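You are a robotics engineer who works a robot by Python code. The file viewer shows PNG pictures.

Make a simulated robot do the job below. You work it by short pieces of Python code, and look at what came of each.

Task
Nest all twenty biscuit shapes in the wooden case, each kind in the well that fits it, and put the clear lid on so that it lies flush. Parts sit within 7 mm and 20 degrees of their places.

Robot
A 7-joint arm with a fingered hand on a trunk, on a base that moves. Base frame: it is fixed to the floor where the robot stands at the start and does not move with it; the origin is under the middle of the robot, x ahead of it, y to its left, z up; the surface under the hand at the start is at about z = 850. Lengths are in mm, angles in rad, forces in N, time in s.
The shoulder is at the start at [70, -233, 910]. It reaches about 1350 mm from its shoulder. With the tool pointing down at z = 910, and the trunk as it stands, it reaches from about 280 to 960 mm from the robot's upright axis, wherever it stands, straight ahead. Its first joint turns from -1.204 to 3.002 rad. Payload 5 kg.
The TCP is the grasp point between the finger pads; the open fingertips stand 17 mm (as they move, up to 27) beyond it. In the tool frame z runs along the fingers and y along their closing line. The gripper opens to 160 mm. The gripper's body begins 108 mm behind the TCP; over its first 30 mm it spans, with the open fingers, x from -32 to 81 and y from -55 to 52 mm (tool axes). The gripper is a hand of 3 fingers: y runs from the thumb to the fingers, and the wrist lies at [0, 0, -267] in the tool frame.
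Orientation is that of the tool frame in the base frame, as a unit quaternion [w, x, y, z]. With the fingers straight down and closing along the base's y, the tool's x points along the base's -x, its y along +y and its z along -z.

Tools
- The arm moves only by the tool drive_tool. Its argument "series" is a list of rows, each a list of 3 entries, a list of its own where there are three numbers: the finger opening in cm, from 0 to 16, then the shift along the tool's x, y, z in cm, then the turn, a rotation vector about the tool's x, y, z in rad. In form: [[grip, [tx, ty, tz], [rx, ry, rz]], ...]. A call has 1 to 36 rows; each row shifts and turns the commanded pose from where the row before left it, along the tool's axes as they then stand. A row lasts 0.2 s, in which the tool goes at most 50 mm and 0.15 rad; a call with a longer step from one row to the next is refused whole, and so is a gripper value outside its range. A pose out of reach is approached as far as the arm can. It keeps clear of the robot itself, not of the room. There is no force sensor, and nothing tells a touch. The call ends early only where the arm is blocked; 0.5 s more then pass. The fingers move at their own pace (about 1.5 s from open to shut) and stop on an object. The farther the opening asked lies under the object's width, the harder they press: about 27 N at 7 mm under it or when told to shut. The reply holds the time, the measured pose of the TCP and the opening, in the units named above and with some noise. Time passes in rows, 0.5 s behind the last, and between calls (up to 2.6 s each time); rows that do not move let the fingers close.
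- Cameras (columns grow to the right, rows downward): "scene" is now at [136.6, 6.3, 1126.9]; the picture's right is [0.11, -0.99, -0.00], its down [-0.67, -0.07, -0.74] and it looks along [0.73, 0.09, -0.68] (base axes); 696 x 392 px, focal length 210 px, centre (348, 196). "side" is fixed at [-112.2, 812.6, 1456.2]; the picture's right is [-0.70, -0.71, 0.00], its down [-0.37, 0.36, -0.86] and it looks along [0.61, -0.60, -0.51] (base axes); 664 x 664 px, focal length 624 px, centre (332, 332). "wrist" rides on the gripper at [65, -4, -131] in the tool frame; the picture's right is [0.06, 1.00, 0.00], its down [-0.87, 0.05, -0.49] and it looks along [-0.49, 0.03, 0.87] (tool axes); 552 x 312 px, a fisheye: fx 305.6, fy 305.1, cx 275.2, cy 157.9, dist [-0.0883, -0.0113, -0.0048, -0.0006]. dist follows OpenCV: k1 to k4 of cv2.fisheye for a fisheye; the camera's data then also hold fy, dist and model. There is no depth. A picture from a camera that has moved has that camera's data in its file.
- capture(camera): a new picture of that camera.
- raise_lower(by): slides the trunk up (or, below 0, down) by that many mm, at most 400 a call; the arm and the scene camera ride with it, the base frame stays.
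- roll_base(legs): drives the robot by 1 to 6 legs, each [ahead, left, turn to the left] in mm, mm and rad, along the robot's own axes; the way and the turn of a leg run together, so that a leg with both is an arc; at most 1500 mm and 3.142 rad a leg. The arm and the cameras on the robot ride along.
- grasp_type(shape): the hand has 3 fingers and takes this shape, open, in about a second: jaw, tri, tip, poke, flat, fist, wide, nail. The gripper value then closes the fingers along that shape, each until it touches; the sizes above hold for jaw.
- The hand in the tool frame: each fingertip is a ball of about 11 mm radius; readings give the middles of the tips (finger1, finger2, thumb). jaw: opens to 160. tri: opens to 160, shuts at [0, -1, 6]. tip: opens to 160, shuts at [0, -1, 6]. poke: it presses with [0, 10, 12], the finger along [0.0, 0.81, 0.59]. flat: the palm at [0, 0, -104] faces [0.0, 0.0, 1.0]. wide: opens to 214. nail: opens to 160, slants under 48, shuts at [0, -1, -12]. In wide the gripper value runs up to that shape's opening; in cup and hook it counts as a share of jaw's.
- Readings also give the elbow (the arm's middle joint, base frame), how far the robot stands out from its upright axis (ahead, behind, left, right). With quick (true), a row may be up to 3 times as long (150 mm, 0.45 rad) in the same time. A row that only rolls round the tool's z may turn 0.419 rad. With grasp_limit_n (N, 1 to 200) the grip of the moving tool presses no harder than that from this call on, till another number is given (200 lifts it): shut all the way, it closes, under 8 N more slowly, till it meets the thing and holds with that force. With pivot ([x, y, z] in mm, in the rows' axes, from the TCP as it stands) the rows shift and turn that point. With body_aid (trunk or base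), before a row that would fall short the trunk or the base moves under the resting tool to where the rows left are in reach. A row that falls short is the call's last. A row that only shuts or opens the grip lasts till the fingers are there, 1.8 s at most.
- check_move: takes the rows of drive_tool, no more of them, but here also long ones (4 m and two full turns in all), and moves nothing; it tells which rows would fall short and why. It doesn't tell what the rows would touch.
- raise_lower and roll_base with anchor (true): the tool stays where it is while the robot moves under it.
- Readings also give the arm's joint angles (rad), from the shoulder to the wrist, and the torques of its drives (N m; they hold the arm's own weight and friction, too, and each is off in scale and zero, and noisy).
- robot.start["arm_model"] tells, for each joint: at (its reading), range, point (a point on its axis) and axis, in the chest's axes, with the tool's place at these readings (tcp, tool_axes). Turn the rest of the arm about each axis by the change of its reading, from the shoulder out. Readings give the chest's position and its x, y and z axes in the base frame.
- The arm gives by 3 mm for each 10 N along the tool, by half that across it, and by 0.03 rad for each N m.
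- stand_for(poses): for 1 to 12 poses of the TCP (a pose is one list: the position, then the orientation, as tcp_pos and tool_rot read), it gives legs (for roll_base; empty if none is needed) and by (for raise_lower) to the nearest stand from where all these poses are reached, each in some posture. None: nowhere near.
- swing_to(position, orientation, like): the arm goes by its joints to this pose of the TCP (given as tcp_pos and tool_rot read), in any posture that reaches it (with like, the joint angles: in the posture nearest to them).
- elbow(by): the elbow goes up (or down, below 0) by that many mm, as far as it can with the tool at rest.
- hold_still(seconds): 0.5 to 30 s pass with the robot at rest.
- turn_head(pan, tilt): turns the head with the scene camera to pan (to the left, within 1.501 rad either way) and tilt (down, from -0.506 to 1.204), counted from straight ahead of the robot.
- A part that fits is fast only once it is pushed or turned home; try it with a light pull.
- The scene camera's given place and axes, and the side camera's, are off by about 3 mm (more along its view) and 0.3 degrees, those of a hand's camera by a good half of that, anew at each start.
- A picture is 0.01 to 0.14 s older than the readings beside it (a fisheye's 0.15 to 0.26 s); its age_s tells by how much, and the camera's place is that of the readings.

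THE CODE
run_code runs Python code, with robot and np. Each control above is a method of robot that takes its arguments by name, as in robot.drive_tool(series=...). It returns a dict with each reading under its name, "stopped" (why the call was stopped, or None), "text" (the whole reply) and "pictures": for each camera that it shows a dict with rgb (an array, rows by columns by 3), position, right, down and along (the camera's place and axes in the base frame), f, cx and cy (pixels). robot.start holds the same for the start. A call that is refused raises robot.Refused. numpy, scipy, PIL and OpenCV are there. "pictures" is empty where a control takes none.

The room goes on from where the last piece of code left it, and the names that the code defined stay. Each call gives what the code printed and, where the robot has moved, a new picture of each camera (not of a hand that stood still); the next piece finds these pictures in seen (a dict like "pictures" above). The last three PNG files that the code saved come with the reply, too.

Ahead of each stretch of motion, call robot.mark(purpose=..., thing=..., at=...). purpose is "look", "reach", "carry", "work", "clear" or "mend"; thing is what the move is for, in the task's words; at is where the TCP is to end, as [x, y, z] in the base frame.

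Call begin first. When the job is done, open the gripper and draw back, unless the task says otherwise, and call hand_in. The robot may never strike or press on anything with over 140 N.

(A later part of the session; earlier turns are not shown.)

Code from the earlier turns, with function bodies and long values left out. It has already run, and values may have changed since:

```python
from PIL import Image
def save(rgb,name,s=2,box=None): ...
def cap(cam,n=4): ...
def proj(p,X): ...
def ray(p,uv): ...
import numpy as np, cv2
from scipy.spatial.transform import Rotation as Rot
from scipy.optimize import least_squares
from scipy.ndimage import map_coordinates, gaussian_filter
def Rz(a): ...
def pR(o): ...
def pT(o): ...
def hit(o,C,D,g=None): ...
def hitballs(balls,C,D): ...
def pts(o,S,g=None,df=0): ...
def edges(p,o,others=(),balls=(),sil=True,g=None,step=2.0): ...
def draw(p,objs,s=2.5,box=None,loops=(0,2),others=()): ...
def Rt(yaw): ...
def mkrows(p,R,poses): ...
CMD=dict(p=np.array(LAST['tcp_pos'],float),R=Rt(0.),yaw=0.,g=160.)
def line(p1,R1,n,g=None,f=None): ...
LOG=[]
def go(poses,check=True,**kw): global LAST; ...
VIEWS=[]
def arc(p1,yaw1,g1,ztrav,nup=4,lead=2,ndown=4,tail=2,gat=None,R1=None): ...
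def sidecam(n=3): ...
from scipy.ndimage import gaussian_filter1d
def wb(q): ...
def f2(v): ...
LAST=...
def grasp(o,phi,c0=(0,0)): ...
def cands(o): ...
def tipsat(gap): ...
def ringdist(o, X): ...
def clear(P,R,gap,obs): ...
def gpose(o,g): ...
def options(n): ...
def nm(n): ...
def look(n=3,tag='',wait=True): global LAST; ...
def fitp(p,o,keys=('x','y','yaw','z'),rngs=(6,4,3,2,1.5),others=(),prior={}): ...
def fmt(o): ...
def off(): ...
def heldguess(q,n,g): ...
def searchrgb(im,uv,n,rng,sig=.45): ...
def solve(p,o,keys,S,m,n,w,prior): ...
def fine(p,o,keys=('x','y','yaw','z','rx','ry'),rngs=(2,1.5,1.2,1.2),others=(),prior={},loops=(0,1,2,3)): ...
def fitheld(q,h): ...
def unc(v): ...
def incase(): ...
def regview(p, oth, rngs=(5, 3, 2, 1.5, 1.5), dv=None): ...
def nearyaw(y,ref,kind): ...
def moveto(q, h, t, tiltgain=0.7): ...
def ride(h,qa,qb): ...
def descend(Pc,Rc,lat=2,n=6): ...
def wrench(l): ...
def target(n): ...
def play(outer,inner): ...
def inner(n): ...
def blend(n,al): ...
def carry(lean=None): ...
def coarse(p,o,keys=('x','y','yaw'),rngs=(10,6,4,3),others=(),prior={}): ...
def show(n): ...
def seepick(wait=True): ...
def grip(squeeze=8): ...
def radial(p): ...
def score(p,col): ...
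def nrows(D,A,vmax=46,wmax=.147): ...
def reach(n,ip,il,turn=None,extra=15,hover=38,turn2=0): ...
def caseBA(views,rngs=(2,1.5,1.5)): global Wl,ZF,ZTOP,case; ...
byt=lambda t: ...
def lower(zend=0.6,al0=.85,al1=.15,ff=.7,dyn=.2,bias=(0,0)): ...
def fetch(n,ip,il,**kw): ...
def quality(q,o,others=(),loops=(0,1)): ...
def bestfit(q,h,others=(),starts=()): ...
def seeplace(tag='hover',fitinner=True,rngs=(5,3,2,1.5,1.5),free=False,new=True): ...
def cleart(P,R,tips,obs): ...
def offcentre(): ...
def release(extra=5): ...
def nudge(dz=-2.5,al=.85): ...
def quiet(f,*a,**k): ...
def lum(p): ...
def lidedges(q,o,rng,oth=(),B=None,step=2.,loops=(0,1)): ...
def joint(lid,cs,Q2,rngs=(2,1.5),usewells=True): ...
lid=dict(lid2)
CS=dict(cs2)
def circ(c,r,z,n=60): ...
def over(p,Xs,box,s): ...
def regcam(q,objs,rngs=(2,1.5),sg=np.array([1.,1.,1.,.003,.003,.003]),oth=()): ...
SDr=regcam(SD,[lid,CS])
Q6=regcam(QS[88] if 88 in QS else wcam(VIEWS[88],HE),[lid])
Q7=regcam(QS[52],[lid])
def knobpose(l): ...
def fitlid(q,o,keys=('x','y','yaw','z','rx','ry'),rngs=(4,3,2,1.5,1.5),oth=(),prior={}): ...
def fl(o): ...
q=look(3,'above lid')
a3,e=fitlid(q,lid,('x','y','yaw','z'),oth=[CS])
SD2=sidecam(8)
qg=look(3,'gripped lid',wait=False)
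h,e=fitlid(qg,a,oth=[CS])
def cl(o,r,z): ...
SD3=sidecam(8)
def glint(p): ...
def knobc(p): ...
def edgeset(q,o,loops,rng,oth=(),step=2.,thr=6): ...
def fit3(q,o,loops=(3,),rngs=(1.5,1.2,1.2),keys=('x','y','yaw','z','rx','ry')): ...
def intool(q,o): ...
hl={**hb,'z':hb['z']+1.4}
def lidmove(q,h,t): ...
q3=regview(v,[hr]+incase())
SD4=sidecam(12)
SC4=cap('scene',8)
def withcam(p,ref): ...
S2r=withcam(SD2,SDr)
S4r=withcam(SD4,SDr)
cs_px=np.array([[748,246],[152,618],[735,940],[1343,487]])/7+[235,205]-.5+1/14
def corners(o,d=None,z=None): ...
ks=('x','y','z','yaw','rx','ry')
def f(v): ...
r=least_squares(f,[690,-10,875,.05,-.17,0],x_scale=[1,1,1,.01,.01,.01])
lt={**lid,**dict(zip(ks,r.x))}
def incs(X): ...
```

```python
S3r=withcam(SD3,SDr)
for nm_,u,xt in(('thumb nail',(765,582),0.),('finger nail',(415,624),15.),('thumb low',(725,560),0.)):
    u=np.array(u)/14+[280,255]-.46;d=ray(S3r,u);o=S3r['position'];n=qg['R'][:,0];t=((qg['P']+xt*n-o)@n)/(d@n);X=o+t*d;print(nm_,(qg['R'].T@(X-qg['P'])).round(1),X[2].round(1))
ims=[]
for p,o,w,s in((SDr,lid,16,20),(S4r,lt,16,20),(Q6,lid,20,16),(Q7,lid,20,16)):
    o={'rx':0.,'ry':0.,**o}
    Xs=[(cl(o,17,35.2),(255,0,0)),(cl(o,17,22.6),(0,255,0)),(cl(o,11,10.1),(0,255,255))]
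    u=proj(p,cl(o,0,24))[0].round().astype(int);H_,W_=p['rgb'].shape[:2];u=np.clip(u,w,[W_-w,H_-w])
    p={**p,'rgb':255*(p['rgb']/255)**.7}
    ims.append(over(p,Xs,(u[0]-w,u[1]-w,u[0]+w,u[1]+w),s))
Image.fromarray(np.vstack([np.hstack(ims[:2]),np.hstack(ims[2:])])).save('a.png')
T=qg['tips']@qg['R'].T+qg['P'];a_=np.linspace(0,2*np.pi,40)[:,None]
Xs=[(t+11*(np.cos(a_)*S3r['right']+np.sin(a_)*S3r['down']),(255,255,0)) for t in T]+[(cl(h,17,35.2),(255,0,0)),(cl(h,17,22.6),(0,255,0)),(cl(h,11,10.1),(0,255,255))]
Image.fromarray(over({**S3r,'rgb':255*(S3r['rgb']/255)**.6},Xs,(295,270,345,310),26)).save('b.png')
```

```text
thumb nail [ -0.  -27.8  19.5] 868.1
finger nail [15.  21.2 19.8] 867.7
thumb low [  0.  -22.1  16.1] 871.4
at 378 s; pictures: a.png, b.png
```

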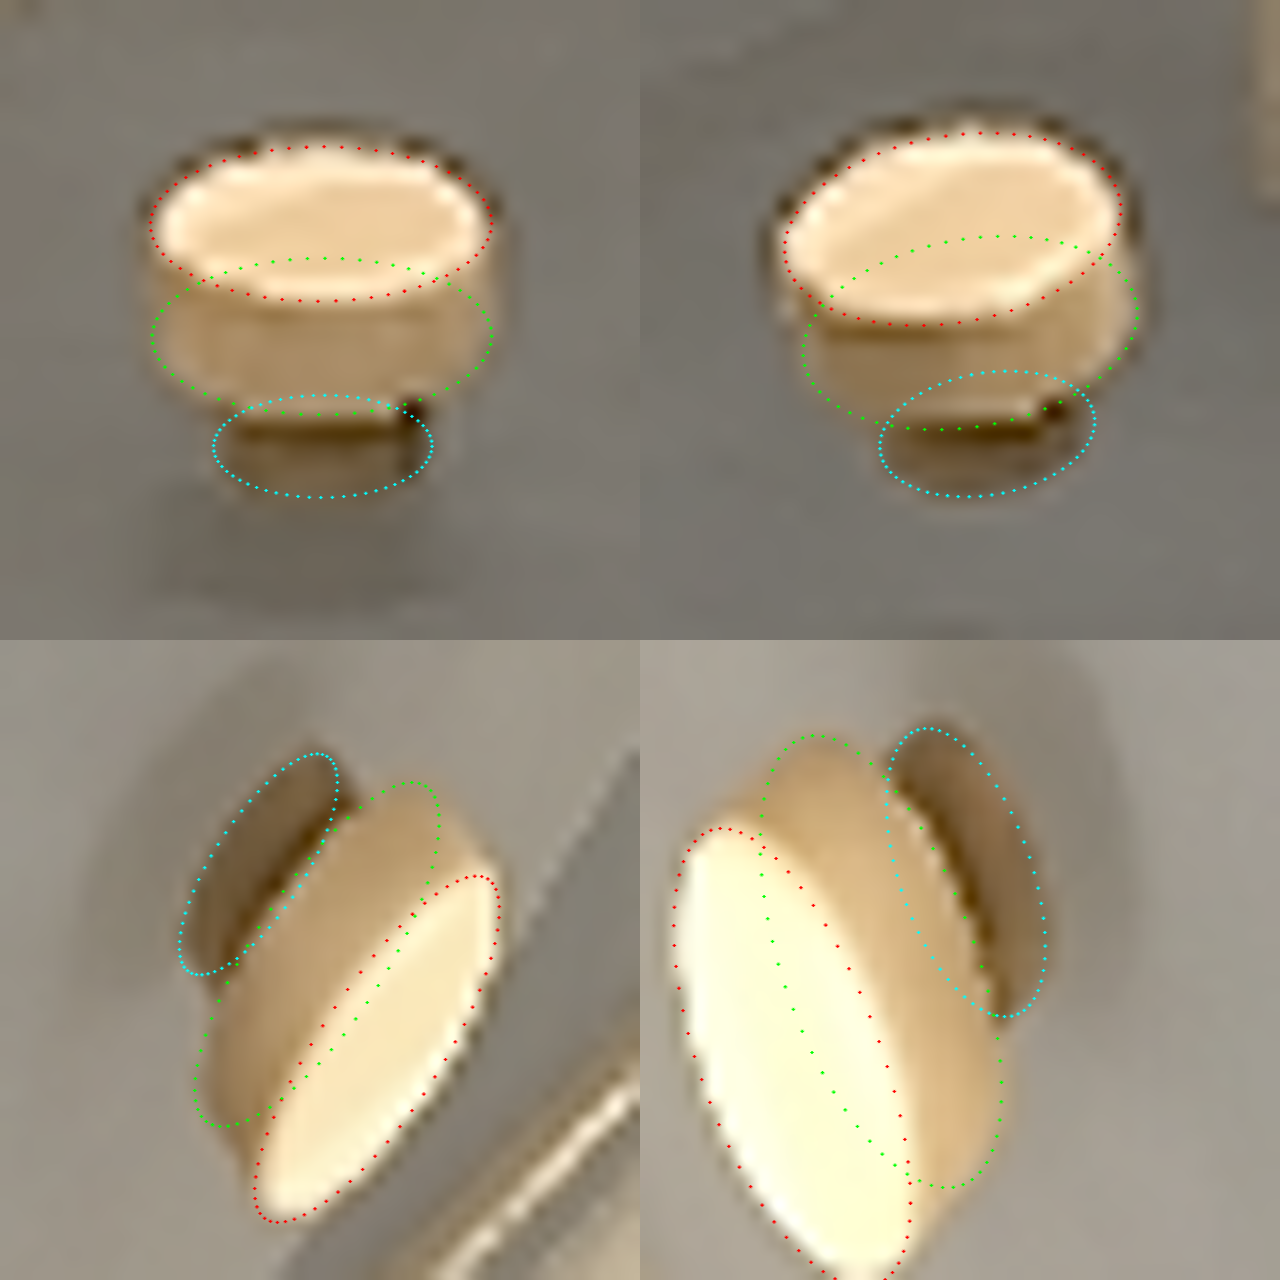

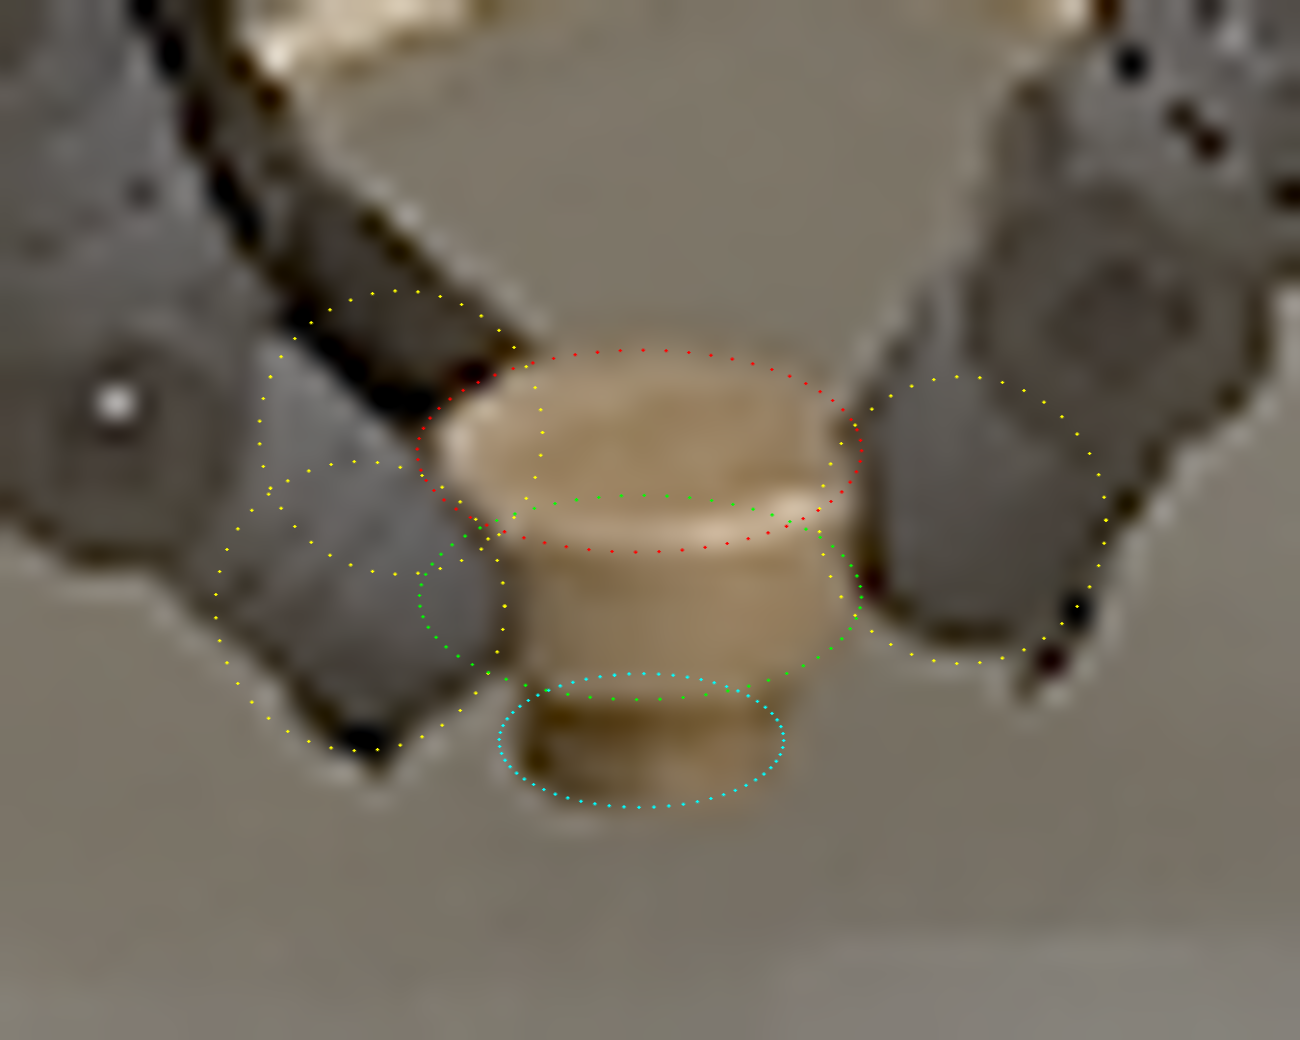

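```python
ZGR=30.8;KOFF=2.35
def knobgrasp(l,up=0.):
    R=pR(l)@Rt(-np.pi/4);return pT(l)+pR(l)[:,2]*(ZGR+up)-KOFF*R[:,1],R
P,R=knobgrasp(lt);Ph,_=knobgrasp(lt,30)
ps=arc(Ph-np.array([-1.5,3.,.8]),lt['yaw']-np.pi/4,50,962,nup=3,lead=0,ndown=4,tail=1,gat=0,R1=R)
for a_ in ps: print(a_[1].round(1),end=' ')
print(robot.check_move(series=mkrows(CMD['p'],CMD['R'],ps+[(50,P,R)]))['text'])
robot.mark(purpose='mend',thing='clear lid',at=P.tolist())
go(ps,check=False)
q4=look(4,'above lid 2')
b,e=fitlid(q4,lt,rngs=(5,3,2,1.5));print('was',fl(lt));print('top',fl(b),e)
b2,e=fit3(q4,b,(0,1,3));print('all',fl(b2),e)
b3,e=fit3(q4,b2);print('bot',fl(b3),e)
Image.fromarray(over(q4,[(pts(b2,edges(q4,b2,sil=False,step=3)[0]),(255,255,255)),(cl(b2,17,35.2),(255,0,0)),(cl(b2,17,22.6),(0,255,0))],(0,0,552,312),3.5)).save('a.png')
```

```text
[ 634.2 -265.   948. ] [ 637.2 -249.5  957.1] [ 642.7 -220.4  962. ] [ 650.5 -179.5  962. ] [ 659.  -134.9  962. ] [667.5 -90.3 962. ] [675.3 -49.4 962. ] [680.9 -20.2 957.8] [683.8  -4.8 948.5] [684.5  -1.1 939.3] [684.5  -1.1 935.1] every row is in reach
fingertips at the last pose, as now bent (base frame): [[686.0, 23.0, 896.0], [707.0, 1.0, 900.0], [665.0, -17.0, 905.0]]
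t=380.3 rows=11 cmd=[684.5  -1.1 935.1] yaw=-47.2 err=[-1.   4.4  0.9] [0.33 0.13 0.05] gap=48.8 tips=[[14.8, 35.4, 5.5], [-14.9, 35.5, 7.1], [0.7, -36.7, 4.6]] q=[1.578, 0.606, -2.047, 1.73, -1.29, -0.148, 1.937] stop=None
was (684.19,-8.80,876.00) yaw -1.60 tilt -11.67,0.51
top (683.67,-6.74,875.65) yaw -0.67 tilt -10.55,2.92 (257, 0.47)
all (684.25,-6.89,876.20) yaw -0.91 tilt -10.32,3.05 (539, 0.33)
bot (684.85,-4.18,872.60) yaw -0.42 tilt -13.34,4.18 (114, 0.14)
at 381 s; pictures: scene, wrist, side, a.png
```

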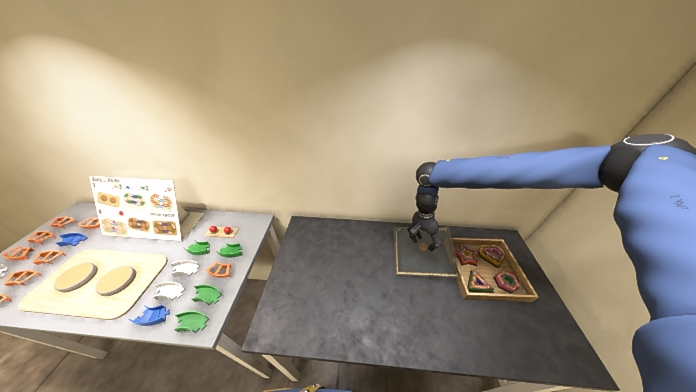

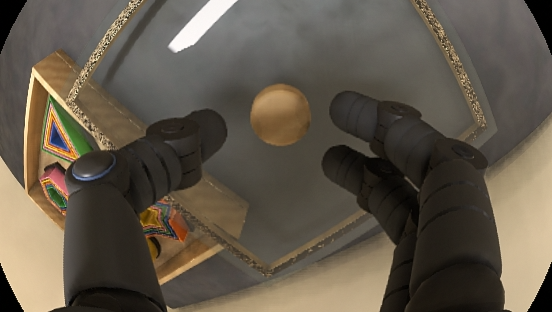

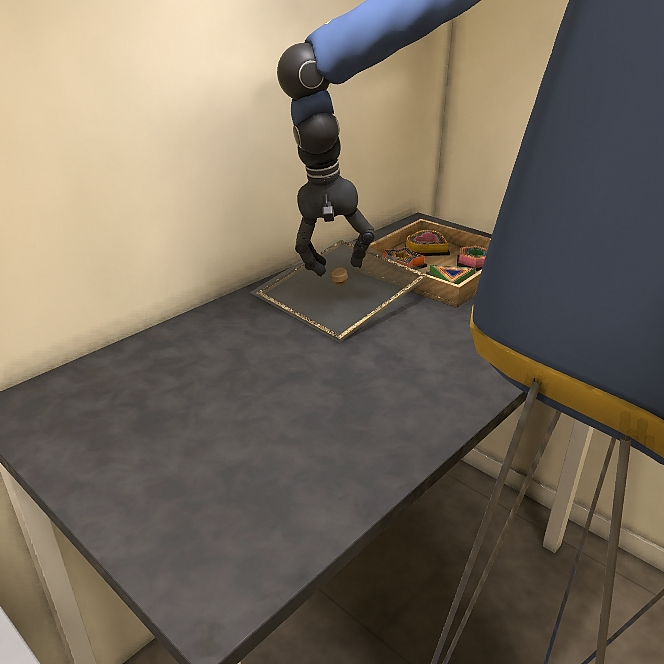

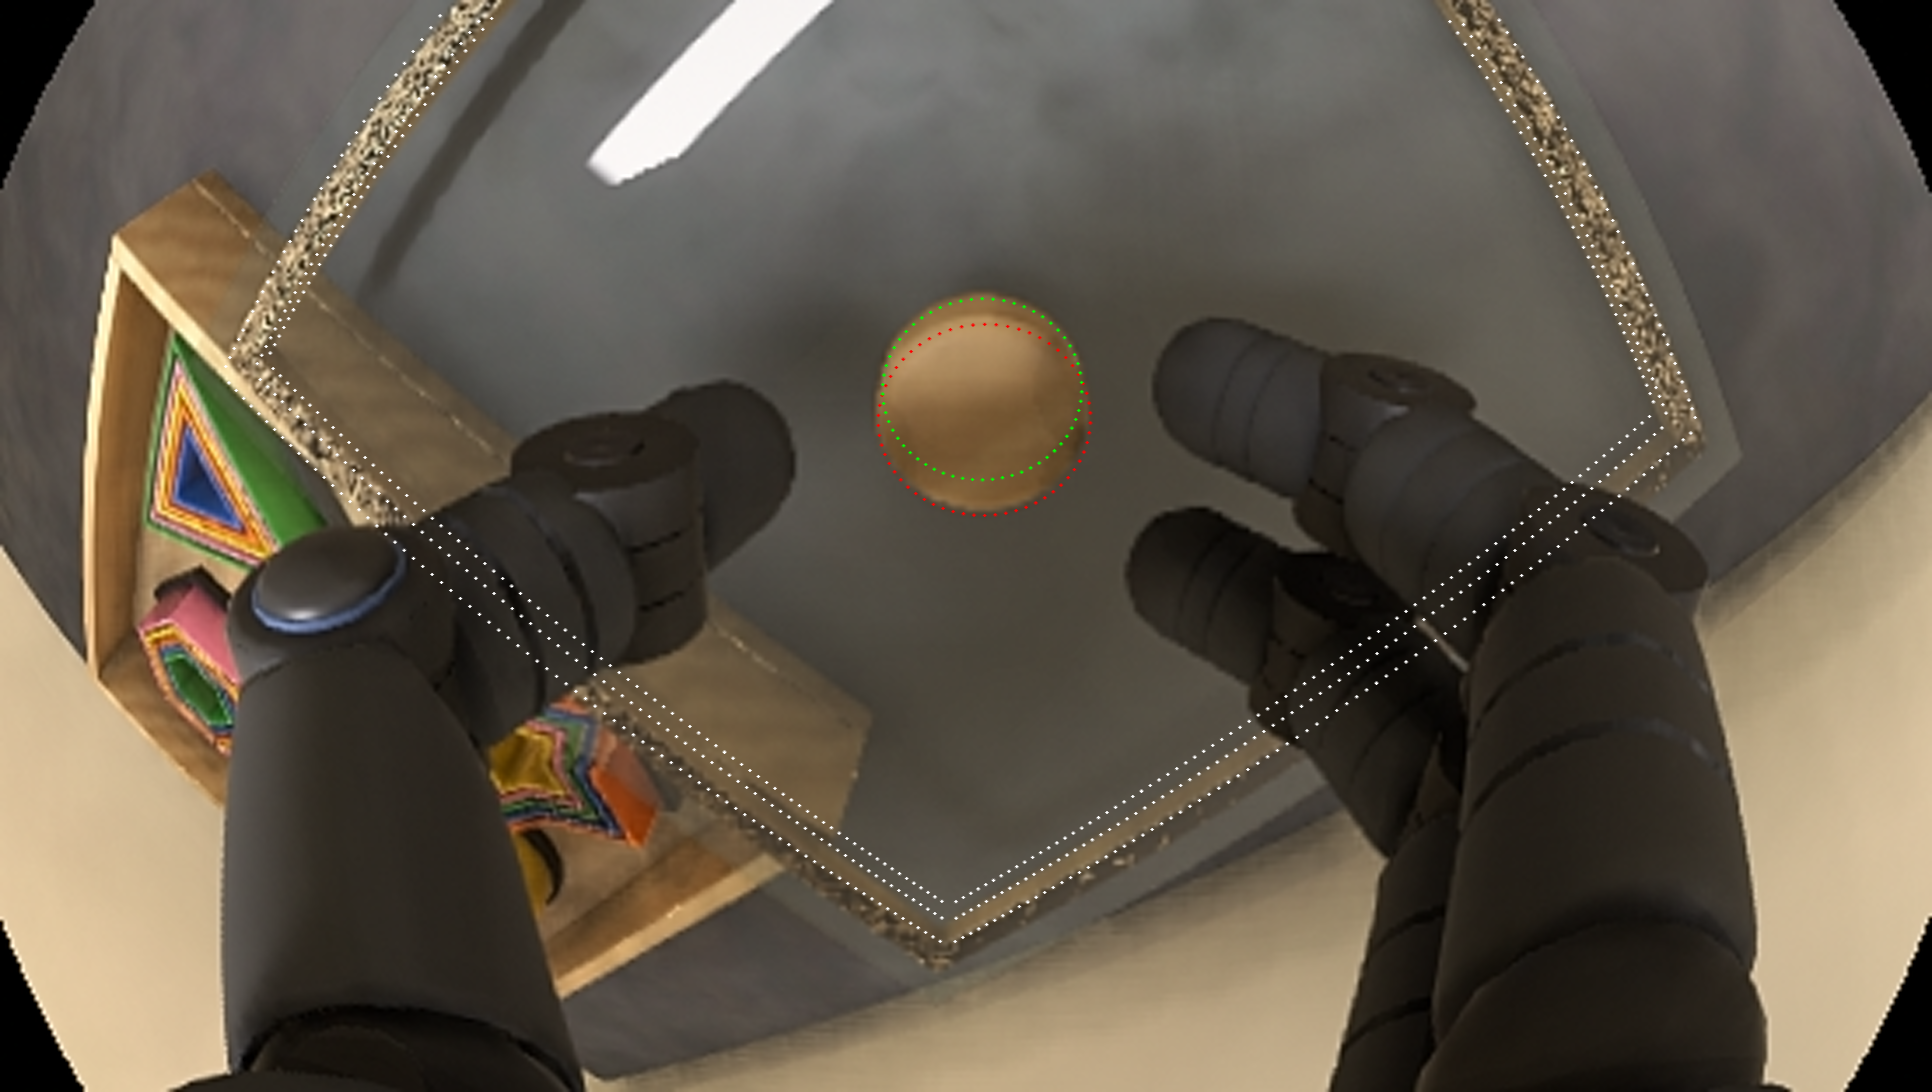

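```python
DEP=1.3
def segs(o,feats,seg=16,npt=24):
    out=[]
    for fi,(d,z) in enumerate(feats):
        for s in range(4):
            Rs=Rz(s*np.pi/2);L=min(d,116)-2;n=int(2*L//seg)
            for i in range(n):
                t=-L+(i+np.linspace(0,1,npt))*2*L/n
                out.append((fi,s,np.c_[np.full(npt,d),t,np.full(npt,z)]@Rs.T))
    return out
def W(o,X): return X@pR(o).T+pT(o)
def measure(q,o,feats,rng,thr=3,occl=(),seg=16,sig=.5):
    B=wb(q) if 'tips' in q else ();H_,W_=q['rgb'].shape[:2];res=[];s=np.arange(-rng-2,rng+2.01,.25)
    for fi,sd,X in segs(o,feats,seg):
        Xw=W(o,X);uv=proj(q,Xw);tg=np.gradient(uv,axis=0);tg/=np.linalg.norm(tg,axis=1,keepdims=True)+1e-9;n=np.c_[tg[:,1],-tg[:,0]]
        if not((uv[:,0]>5)&(uv[:,0]<W_-6)&(uv[:,1]>5)&(uv[:,1]<H_-6)).all(): continue
        bad=False
        for e in(-2,2):
            D=ray(q,(uv+e*n)[[0,11,-1]])
            if len(B) and np.isfinite(hitballs(B,q['position'],D)).any(): bad=True
            for oc in occl:
                if (hit(oc,q['position'],D,None)<np.linalg.norm(Xw[[0,11,-1]]-q['position'],axis=1)-.3).any(): bad=True
        if bad: continue
        Q=uv[:,None]+s[None,:,None]*n[:,None]
        pr=np.stack([map_coordinates(q['rgb'][...,c],[Q[...,1],Q[...,0]],order=1,mode='nearest').mean(0) for c in range(3)],1)
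        gr=np.linalg.norm(gaussian_filter1d(pr,sig*4,axis=0,order=1,mode='nearest'),axis=1)*4
        pk=np.zeros(len(s),bool);pk[1:-1]=(gr[1:-1]>=gr[:-2])&(gr[1:-1]>gr[2:]);pk&=(abs(s)<=rng)&(gr>thr)
        if not pk.any(): continue
        i=np.where(pk,np.sqrt(gr)*np.exp(-.5*(s/(rng*.7))**2),-1).argmax();a,b,c=gr[i-1:i+2];off_=s[i]+np.clip(.5*(a-c)/(a-2*b+c-1e-9),-1,1)*.25
        res.append((fi,sd,X[11],uv[11]+off_*n[11],n[11],b))
    return res
KS=('x','y','z','yaw','rx','ry')
def fitlid2(q,o,rngs=(2.5,2,1.5,1.2),keys=KS,feats=None,occl=(),prior={},verbose=False):
    o={'rx':0.,'ry':0.,**o};feats=feats or [(124.,o['h']),(116.,o['h']),(116.,-DEP)]
    for rng in rngs:
        M=measure(q,o,feats,rng,occl=occl);X=np.array([m[2] for m in M]);U=np.array([m[3] for m in M]);N=np.array([m[4] for m in M])
        def f(v):
            oo={**o,**dict(zip(keys,v))};return np.r_[((proj(q,W(oo,X))-U)*N).sum(1),[(oo[k]-a)/s*.25 for k,(a,s) in prior.items()]]
        r=least_squares(f,[o[k] for k in keys],loss='soft_l1',f_scale=.25,x_scale=[.01 if k in('yaw','rx','ry') else 1 for k in keys]);o={**o,**dict(zip(keys,r.x))}
    if verbose:
        for fi in range(len(feats)): print('  feat',feats[fi],[(sd,len(k),round(float(np.median(r.fun[k])),2)) for sd in range(4) for k in [[i for i,m in enumerate(M) if m[0]==fi and m[1]==sd]] if k])
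    return o,(len(M),round(float(np.median(abs(r.fun))),2))
def lidov(q,o,box=(0,0,552,312),s=3.5,extra=()):
    Xs=[]
    for d,z,c in((124,o['h'],(255,255,255)),(116,o['h'],(255,255,255)),(116,-DEP,(0,255,255)),(133,o['h']+4,(255,0,255))):
        t=np.linspace(-d,d,70);Xs.append((W(o,np.concatenate([np.c_[np.full(70,d),t,np.full(70,z)]@Rz(k*np.pi/2).T for k in range(4)])),c))
    return over(q,Xs+[(cl(o,17,35.2),(255,0,0))]+list(extra),box,s)
for nm_,p,o in(('above',q,a3),('grip',qg,h),('l2',q2,hl)):
    b,e=fitlid2(p,o,verbose=True);print(nm_,fl(b),e,intool(p,b))
l4,e=fitlid2(q4,{**lt,'y':lt['y']+1,'z':lt['z']+.5},verbose=True);print(fl(lt));print(fl(l4),e,intool(q4,l4))
Image.fromarray(lidov(q4,l4)).save('a.png')
```

```text
feat (124.0, np.float64(6.137494127788766)) [(0, 6, -0.09), (1, 6, 0.01), (2, 5, -0.02), (3, 9, 0.08)]
  feat (116.0, np.float64(6.137494127788766)) [(0, 6, -0.18), (1, 6, 0.01), (2, 5, -0.02), (3, 9, -0.03)]
  feat (116.0, -1.3) [(0, 6, 0.18), (1, 6, 0.25), (2, 5, -0.04), (3, 9, -0.06)]
above (695.19,39.94,854.23) yaw -2.93 tilt -0.05,-0.18 (78, 0.09) (array([-0.44,  2.24, 64.42]), array([-0.32, -0.22, -0.03]))
  feat (124.0, np.float64(6.137494127788766)) [(0, 6, -0.2), (1, 6, 0.13), (2, 5, 0.1), (3, 8, 0.05)]
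  feat (116.0, np.float64(6.137494127788766)) [(0, 6, -0.09), (1, 6, 0.16), (2, 5, 0.08), (3, 9, 0.1)]
  feat (116.0, -1.3) [(0, 6, 0.21), (1, 6, -0.42), (2, 5, -0.39), (3, 9, -0.05)]
grip (695.31,41.16,853.21) yaw -2.93 tilt -0.03,-0.16 (77, 0.16) (array([ 0.79,  2.42, 34.26]), array([-0.24, -0.24, -0.01]))
  feat (124.0, np.float64(6.137494127788766)) [(0, 6, -0.1), (1, 6, 0.01), (2, 5, -0.03), (3, 8, 0.06)]
  feat (116.0, np.float64(6.137494127788766)) [(0, 6, -0.03), (1, 6, 0.27), (2, 4, 0.25), (3, 9, 0.32)]
  feat (116.0, -1.3) [(0, 6, -0.02), (1, 6, -0.07), (2, 5, -0.29), (3, 9, -0.12)]
l2 (694.42,41.03,917.03) yaw -2.66 tilt -0.30,1.48 (76, 0.15) (array([ 1.09,  1.63, 35.19]), array([ 1.08,  0.75, -0.29]))
  feat (124.0, np.float64(6.137494127788766)) [(0, 6, -0.02), (1, 6, 0.07), (2, 5, -0.06), (3, 9, -0.06)]
  feat (116.0, np.float64(6.137494127788766)) [(0, 6, 0.13), (1, 6, -0.46), (2, 5, 0.13), (3, 9, 0.26)]
  feat (116.0, -1.3) [(0, 6, -0.13), (1, 6, 0.08), (2, 5, -0.24), (3, 8, -0.21)]
(684.19,-8.80,876.00) yaw -1.60 tilt -11.67,0.51
(684.70,-6.61,877.93) yaw -1.61 tilt -11.22,0.09 (77, 0.18) (array([ 0.37,  2.47, 59.35]), array([-0.38, -0.22,  0.16]))
at 381 s; pictures: a.png
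```

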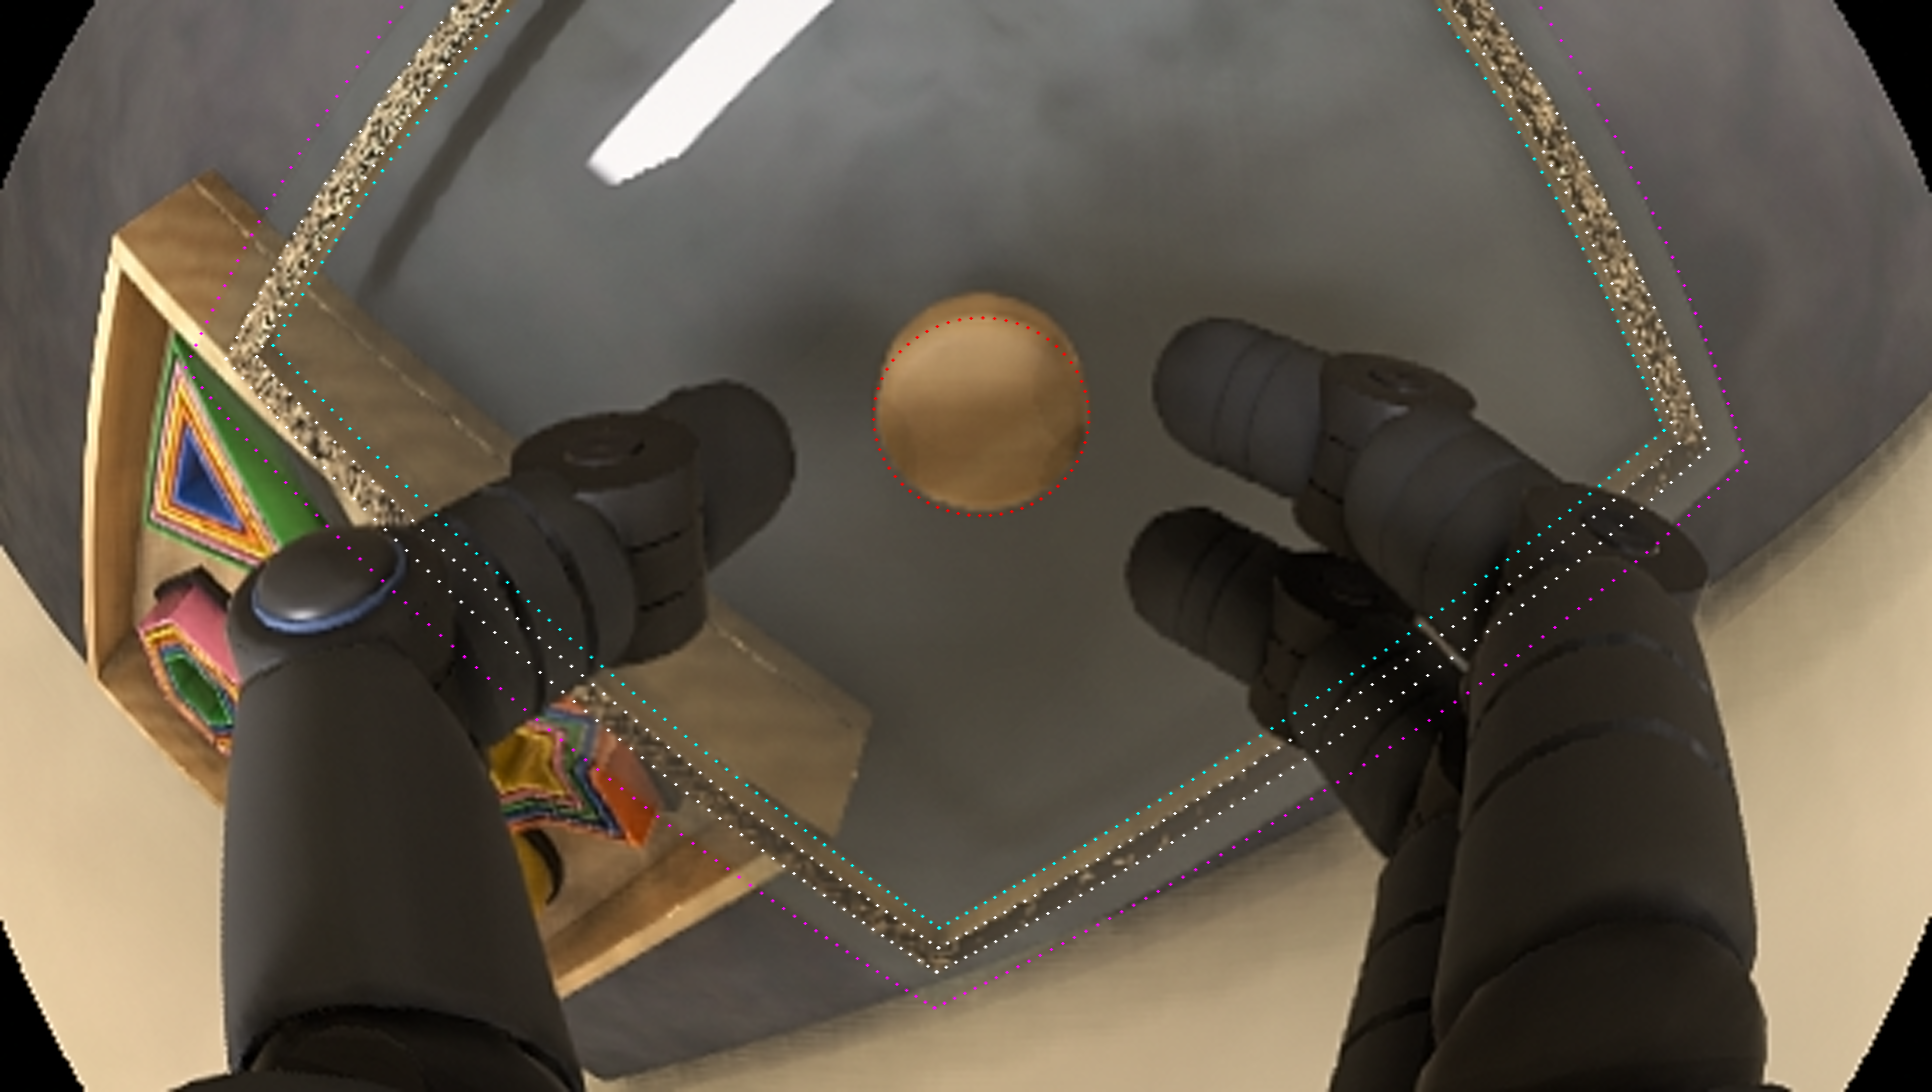

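```python
P,R=knobgrasp({**l4,'yaw':l4['yaw']});Rc=R@q4['R'].T@CMD['R']
print((P-q4['P']).round(1),np.degrees(Rot.from_matrix(Rc@CMD['R'].T).as_rotvec()).round(2))
Pc=CMD['p']+P-q4['P']
ps=line(Pc,Rc,5,f=[.12,.4,.72,.93,1.])
r=go(ps+[(CMD['g'],Pc,Rc),(0,Pc,Rc)],check=False,grasp_limit_n=40)
q5=look(4,'gripped lid 2');print(LAST['finger_gap'],LAST['fingertips'],LAST['joint torques'])
l5,e=fitlid2(q5,l4,verbose=True);print(fl(l5),e,intool(q5,l5))
Image.fromarray(lidov(q5,l5)).save('a.png')
SD5=sidecam(8);save(255*(SD5['rgb']/255)**.7,'b.png',16,(305,245,375,300))
```

```text
[ -0.7  -5.3 -28.1] [ 0.1  -0.45 -0.07]
t=383.7 rows=7 cmd=[683.9  -6.4 907. ] yaw=-47.3 err=[-1.1  2.8  0.2] [-0.06  0.22  0.26] gap=23.9 tips=[[14.9, 21.2, 5.5], [-15.5, 21.7, 5.6], [0.2, -22.4, 3.8]] q=[1.538, 0.6, -2.063, 1.7, -1.253, -0.187, 1.922] stop=None
23.4 [[14.9, 21.2, 5.5], [-15.5, 21.7, 5.6], [0.2, -22.4, 3.8]] [49.77, 0.4, 18.28, -1.91, -0.78, -0.21, 0.2]
  feat (124.0, np.float64(6.137494127788766)) [(0, 6, -0.15), (1, 6, 0.04), (2, 5, 0.07), (3, 5, -0.02)]
  feat (116.0, np.float64(6.137494127788766)) [(0, 5, 0.17), (1, 5, -0.1), (2, 5, -0.03), (3, 8, 0.24)]
  feat (116.0, -1.3) [(0, 6, 0.02), (1, 6, 0.08), (2, 5, -0.27), (3, 8, -0.17)]
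(684.63,-7.17,877.78) yaw -1.42 tilt -11.13,0.12 (70, 0.19) (array([ 0.33,  2.83, 30.4 ]), array([-0.37,  0.28,  0.04]))
at 384 s; pictures: scene, wrist, side, a.png, b.png
```

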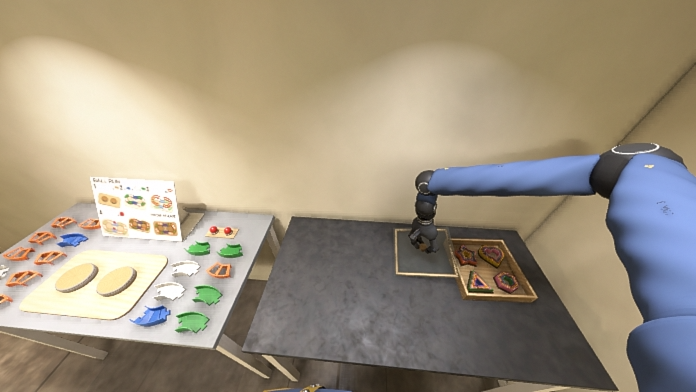

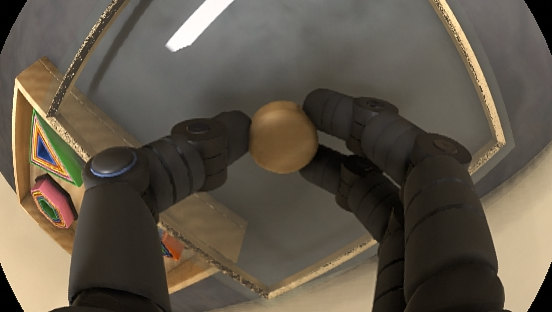

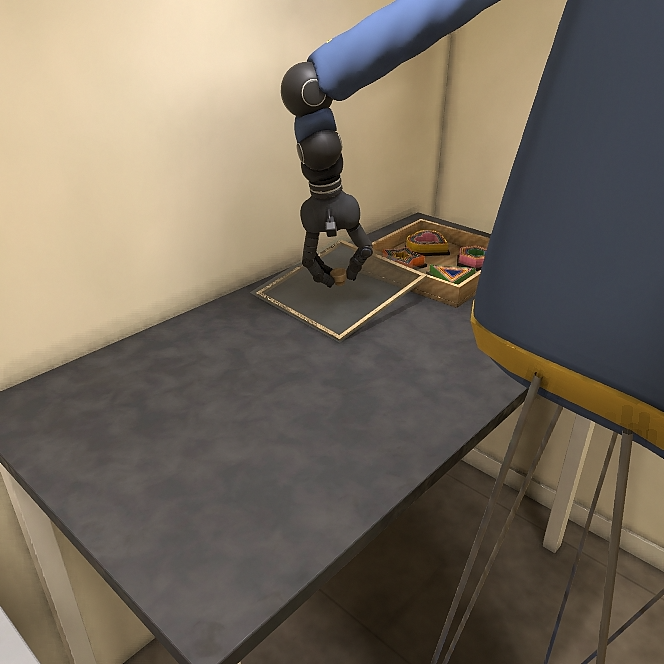

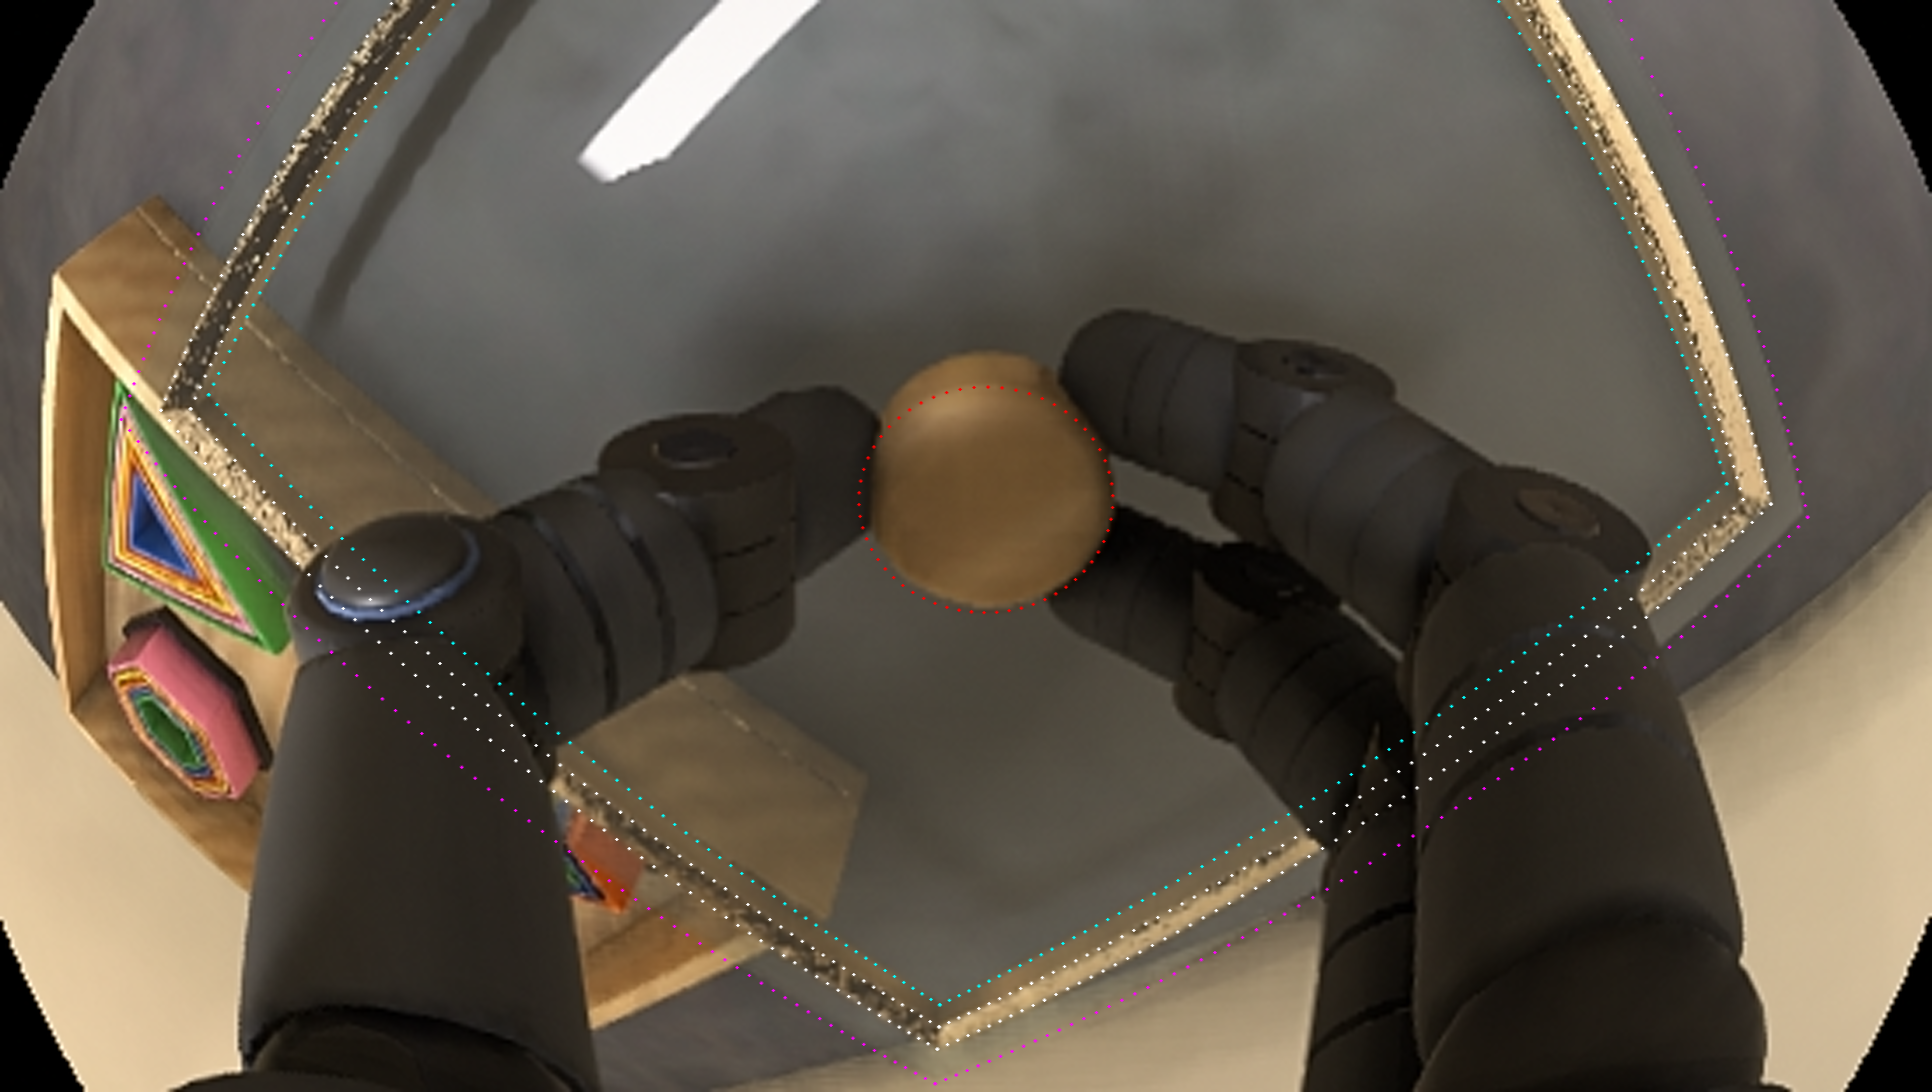

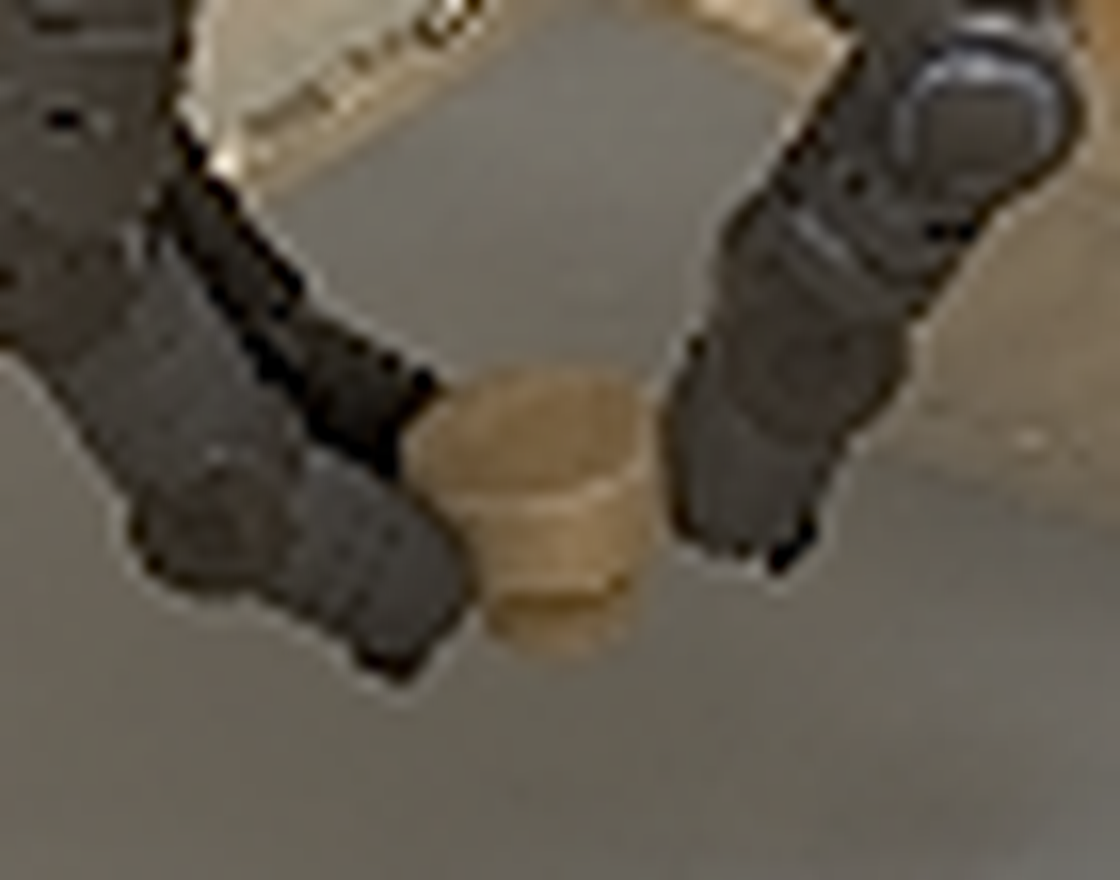

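```python
robot.mark(purpose='mend',thing='clear lid',at=(CMD['p']+[0,0,9]).tolist())
go(line(CMD['p']+[0,0,9],CMD['R'],3),check=False)
q6=look(3,'test lift');l6,e=fitlid2(q6,ride(l5,q5,q6),rngs=(3,2.5,2,1.5,1.2));print(fl(l6),e,intool(q6,l6),knobc(q6),LAST['finger_gap'])
LAST=robot.hold_still(seconds=1.)
q7=look(3,'test lift b',wait=False);l7,e=fitlid2(q7,l6);print(fl(l7),e,intool(q7,l7),knobc(q7),LAST['finger_gap'],LAST['clock'],LAST['joint torques'])
print(knobc(q5))
Image.fromarray(lidov(q7,l7)).save('a.png')
```

```text
t=385.2 rows=3 cmd=[683.9  -6.4 916. ] yaw=-47.3 err=[-0.8  3.8  0.9] [-0.11  0.1   0.17] gap=23.4 tips=[[14.9, 21.2, 5.5], [-15.5, 21.7, 5.6], [0.2, -22.4, 3.8]] q=[1.548, 0.602, -2.056, 1.709, -1.265, -0.18, 1.927] stop=None
(684.69,-6.39,886.47) yaw -1.61 tilt -11.60,0.64 (72, 0.11) (array([ 0.4 ,  3.08, 30.61]), array([0.3 , 0.4 , 0.06])) [ 281.64  137.36 3836.07] 23.4
(684.60,-6.69,886.67) yaw -1.51 tilt -11.35,0.61 (74, 0.12) (array([ 0.25,  2.75, 30.43]), array([ 0.11,  0.56, -0.04])) [ 281.7   137.32 3870.92] 23.4 386.7 [50.74, 0.34, 18.7, -2.19, -1.09, -0.25, 0.12]
[ 281.52  137.41 3854.29]
at 387 s; pictures: scene, wrist, side, a.png
```

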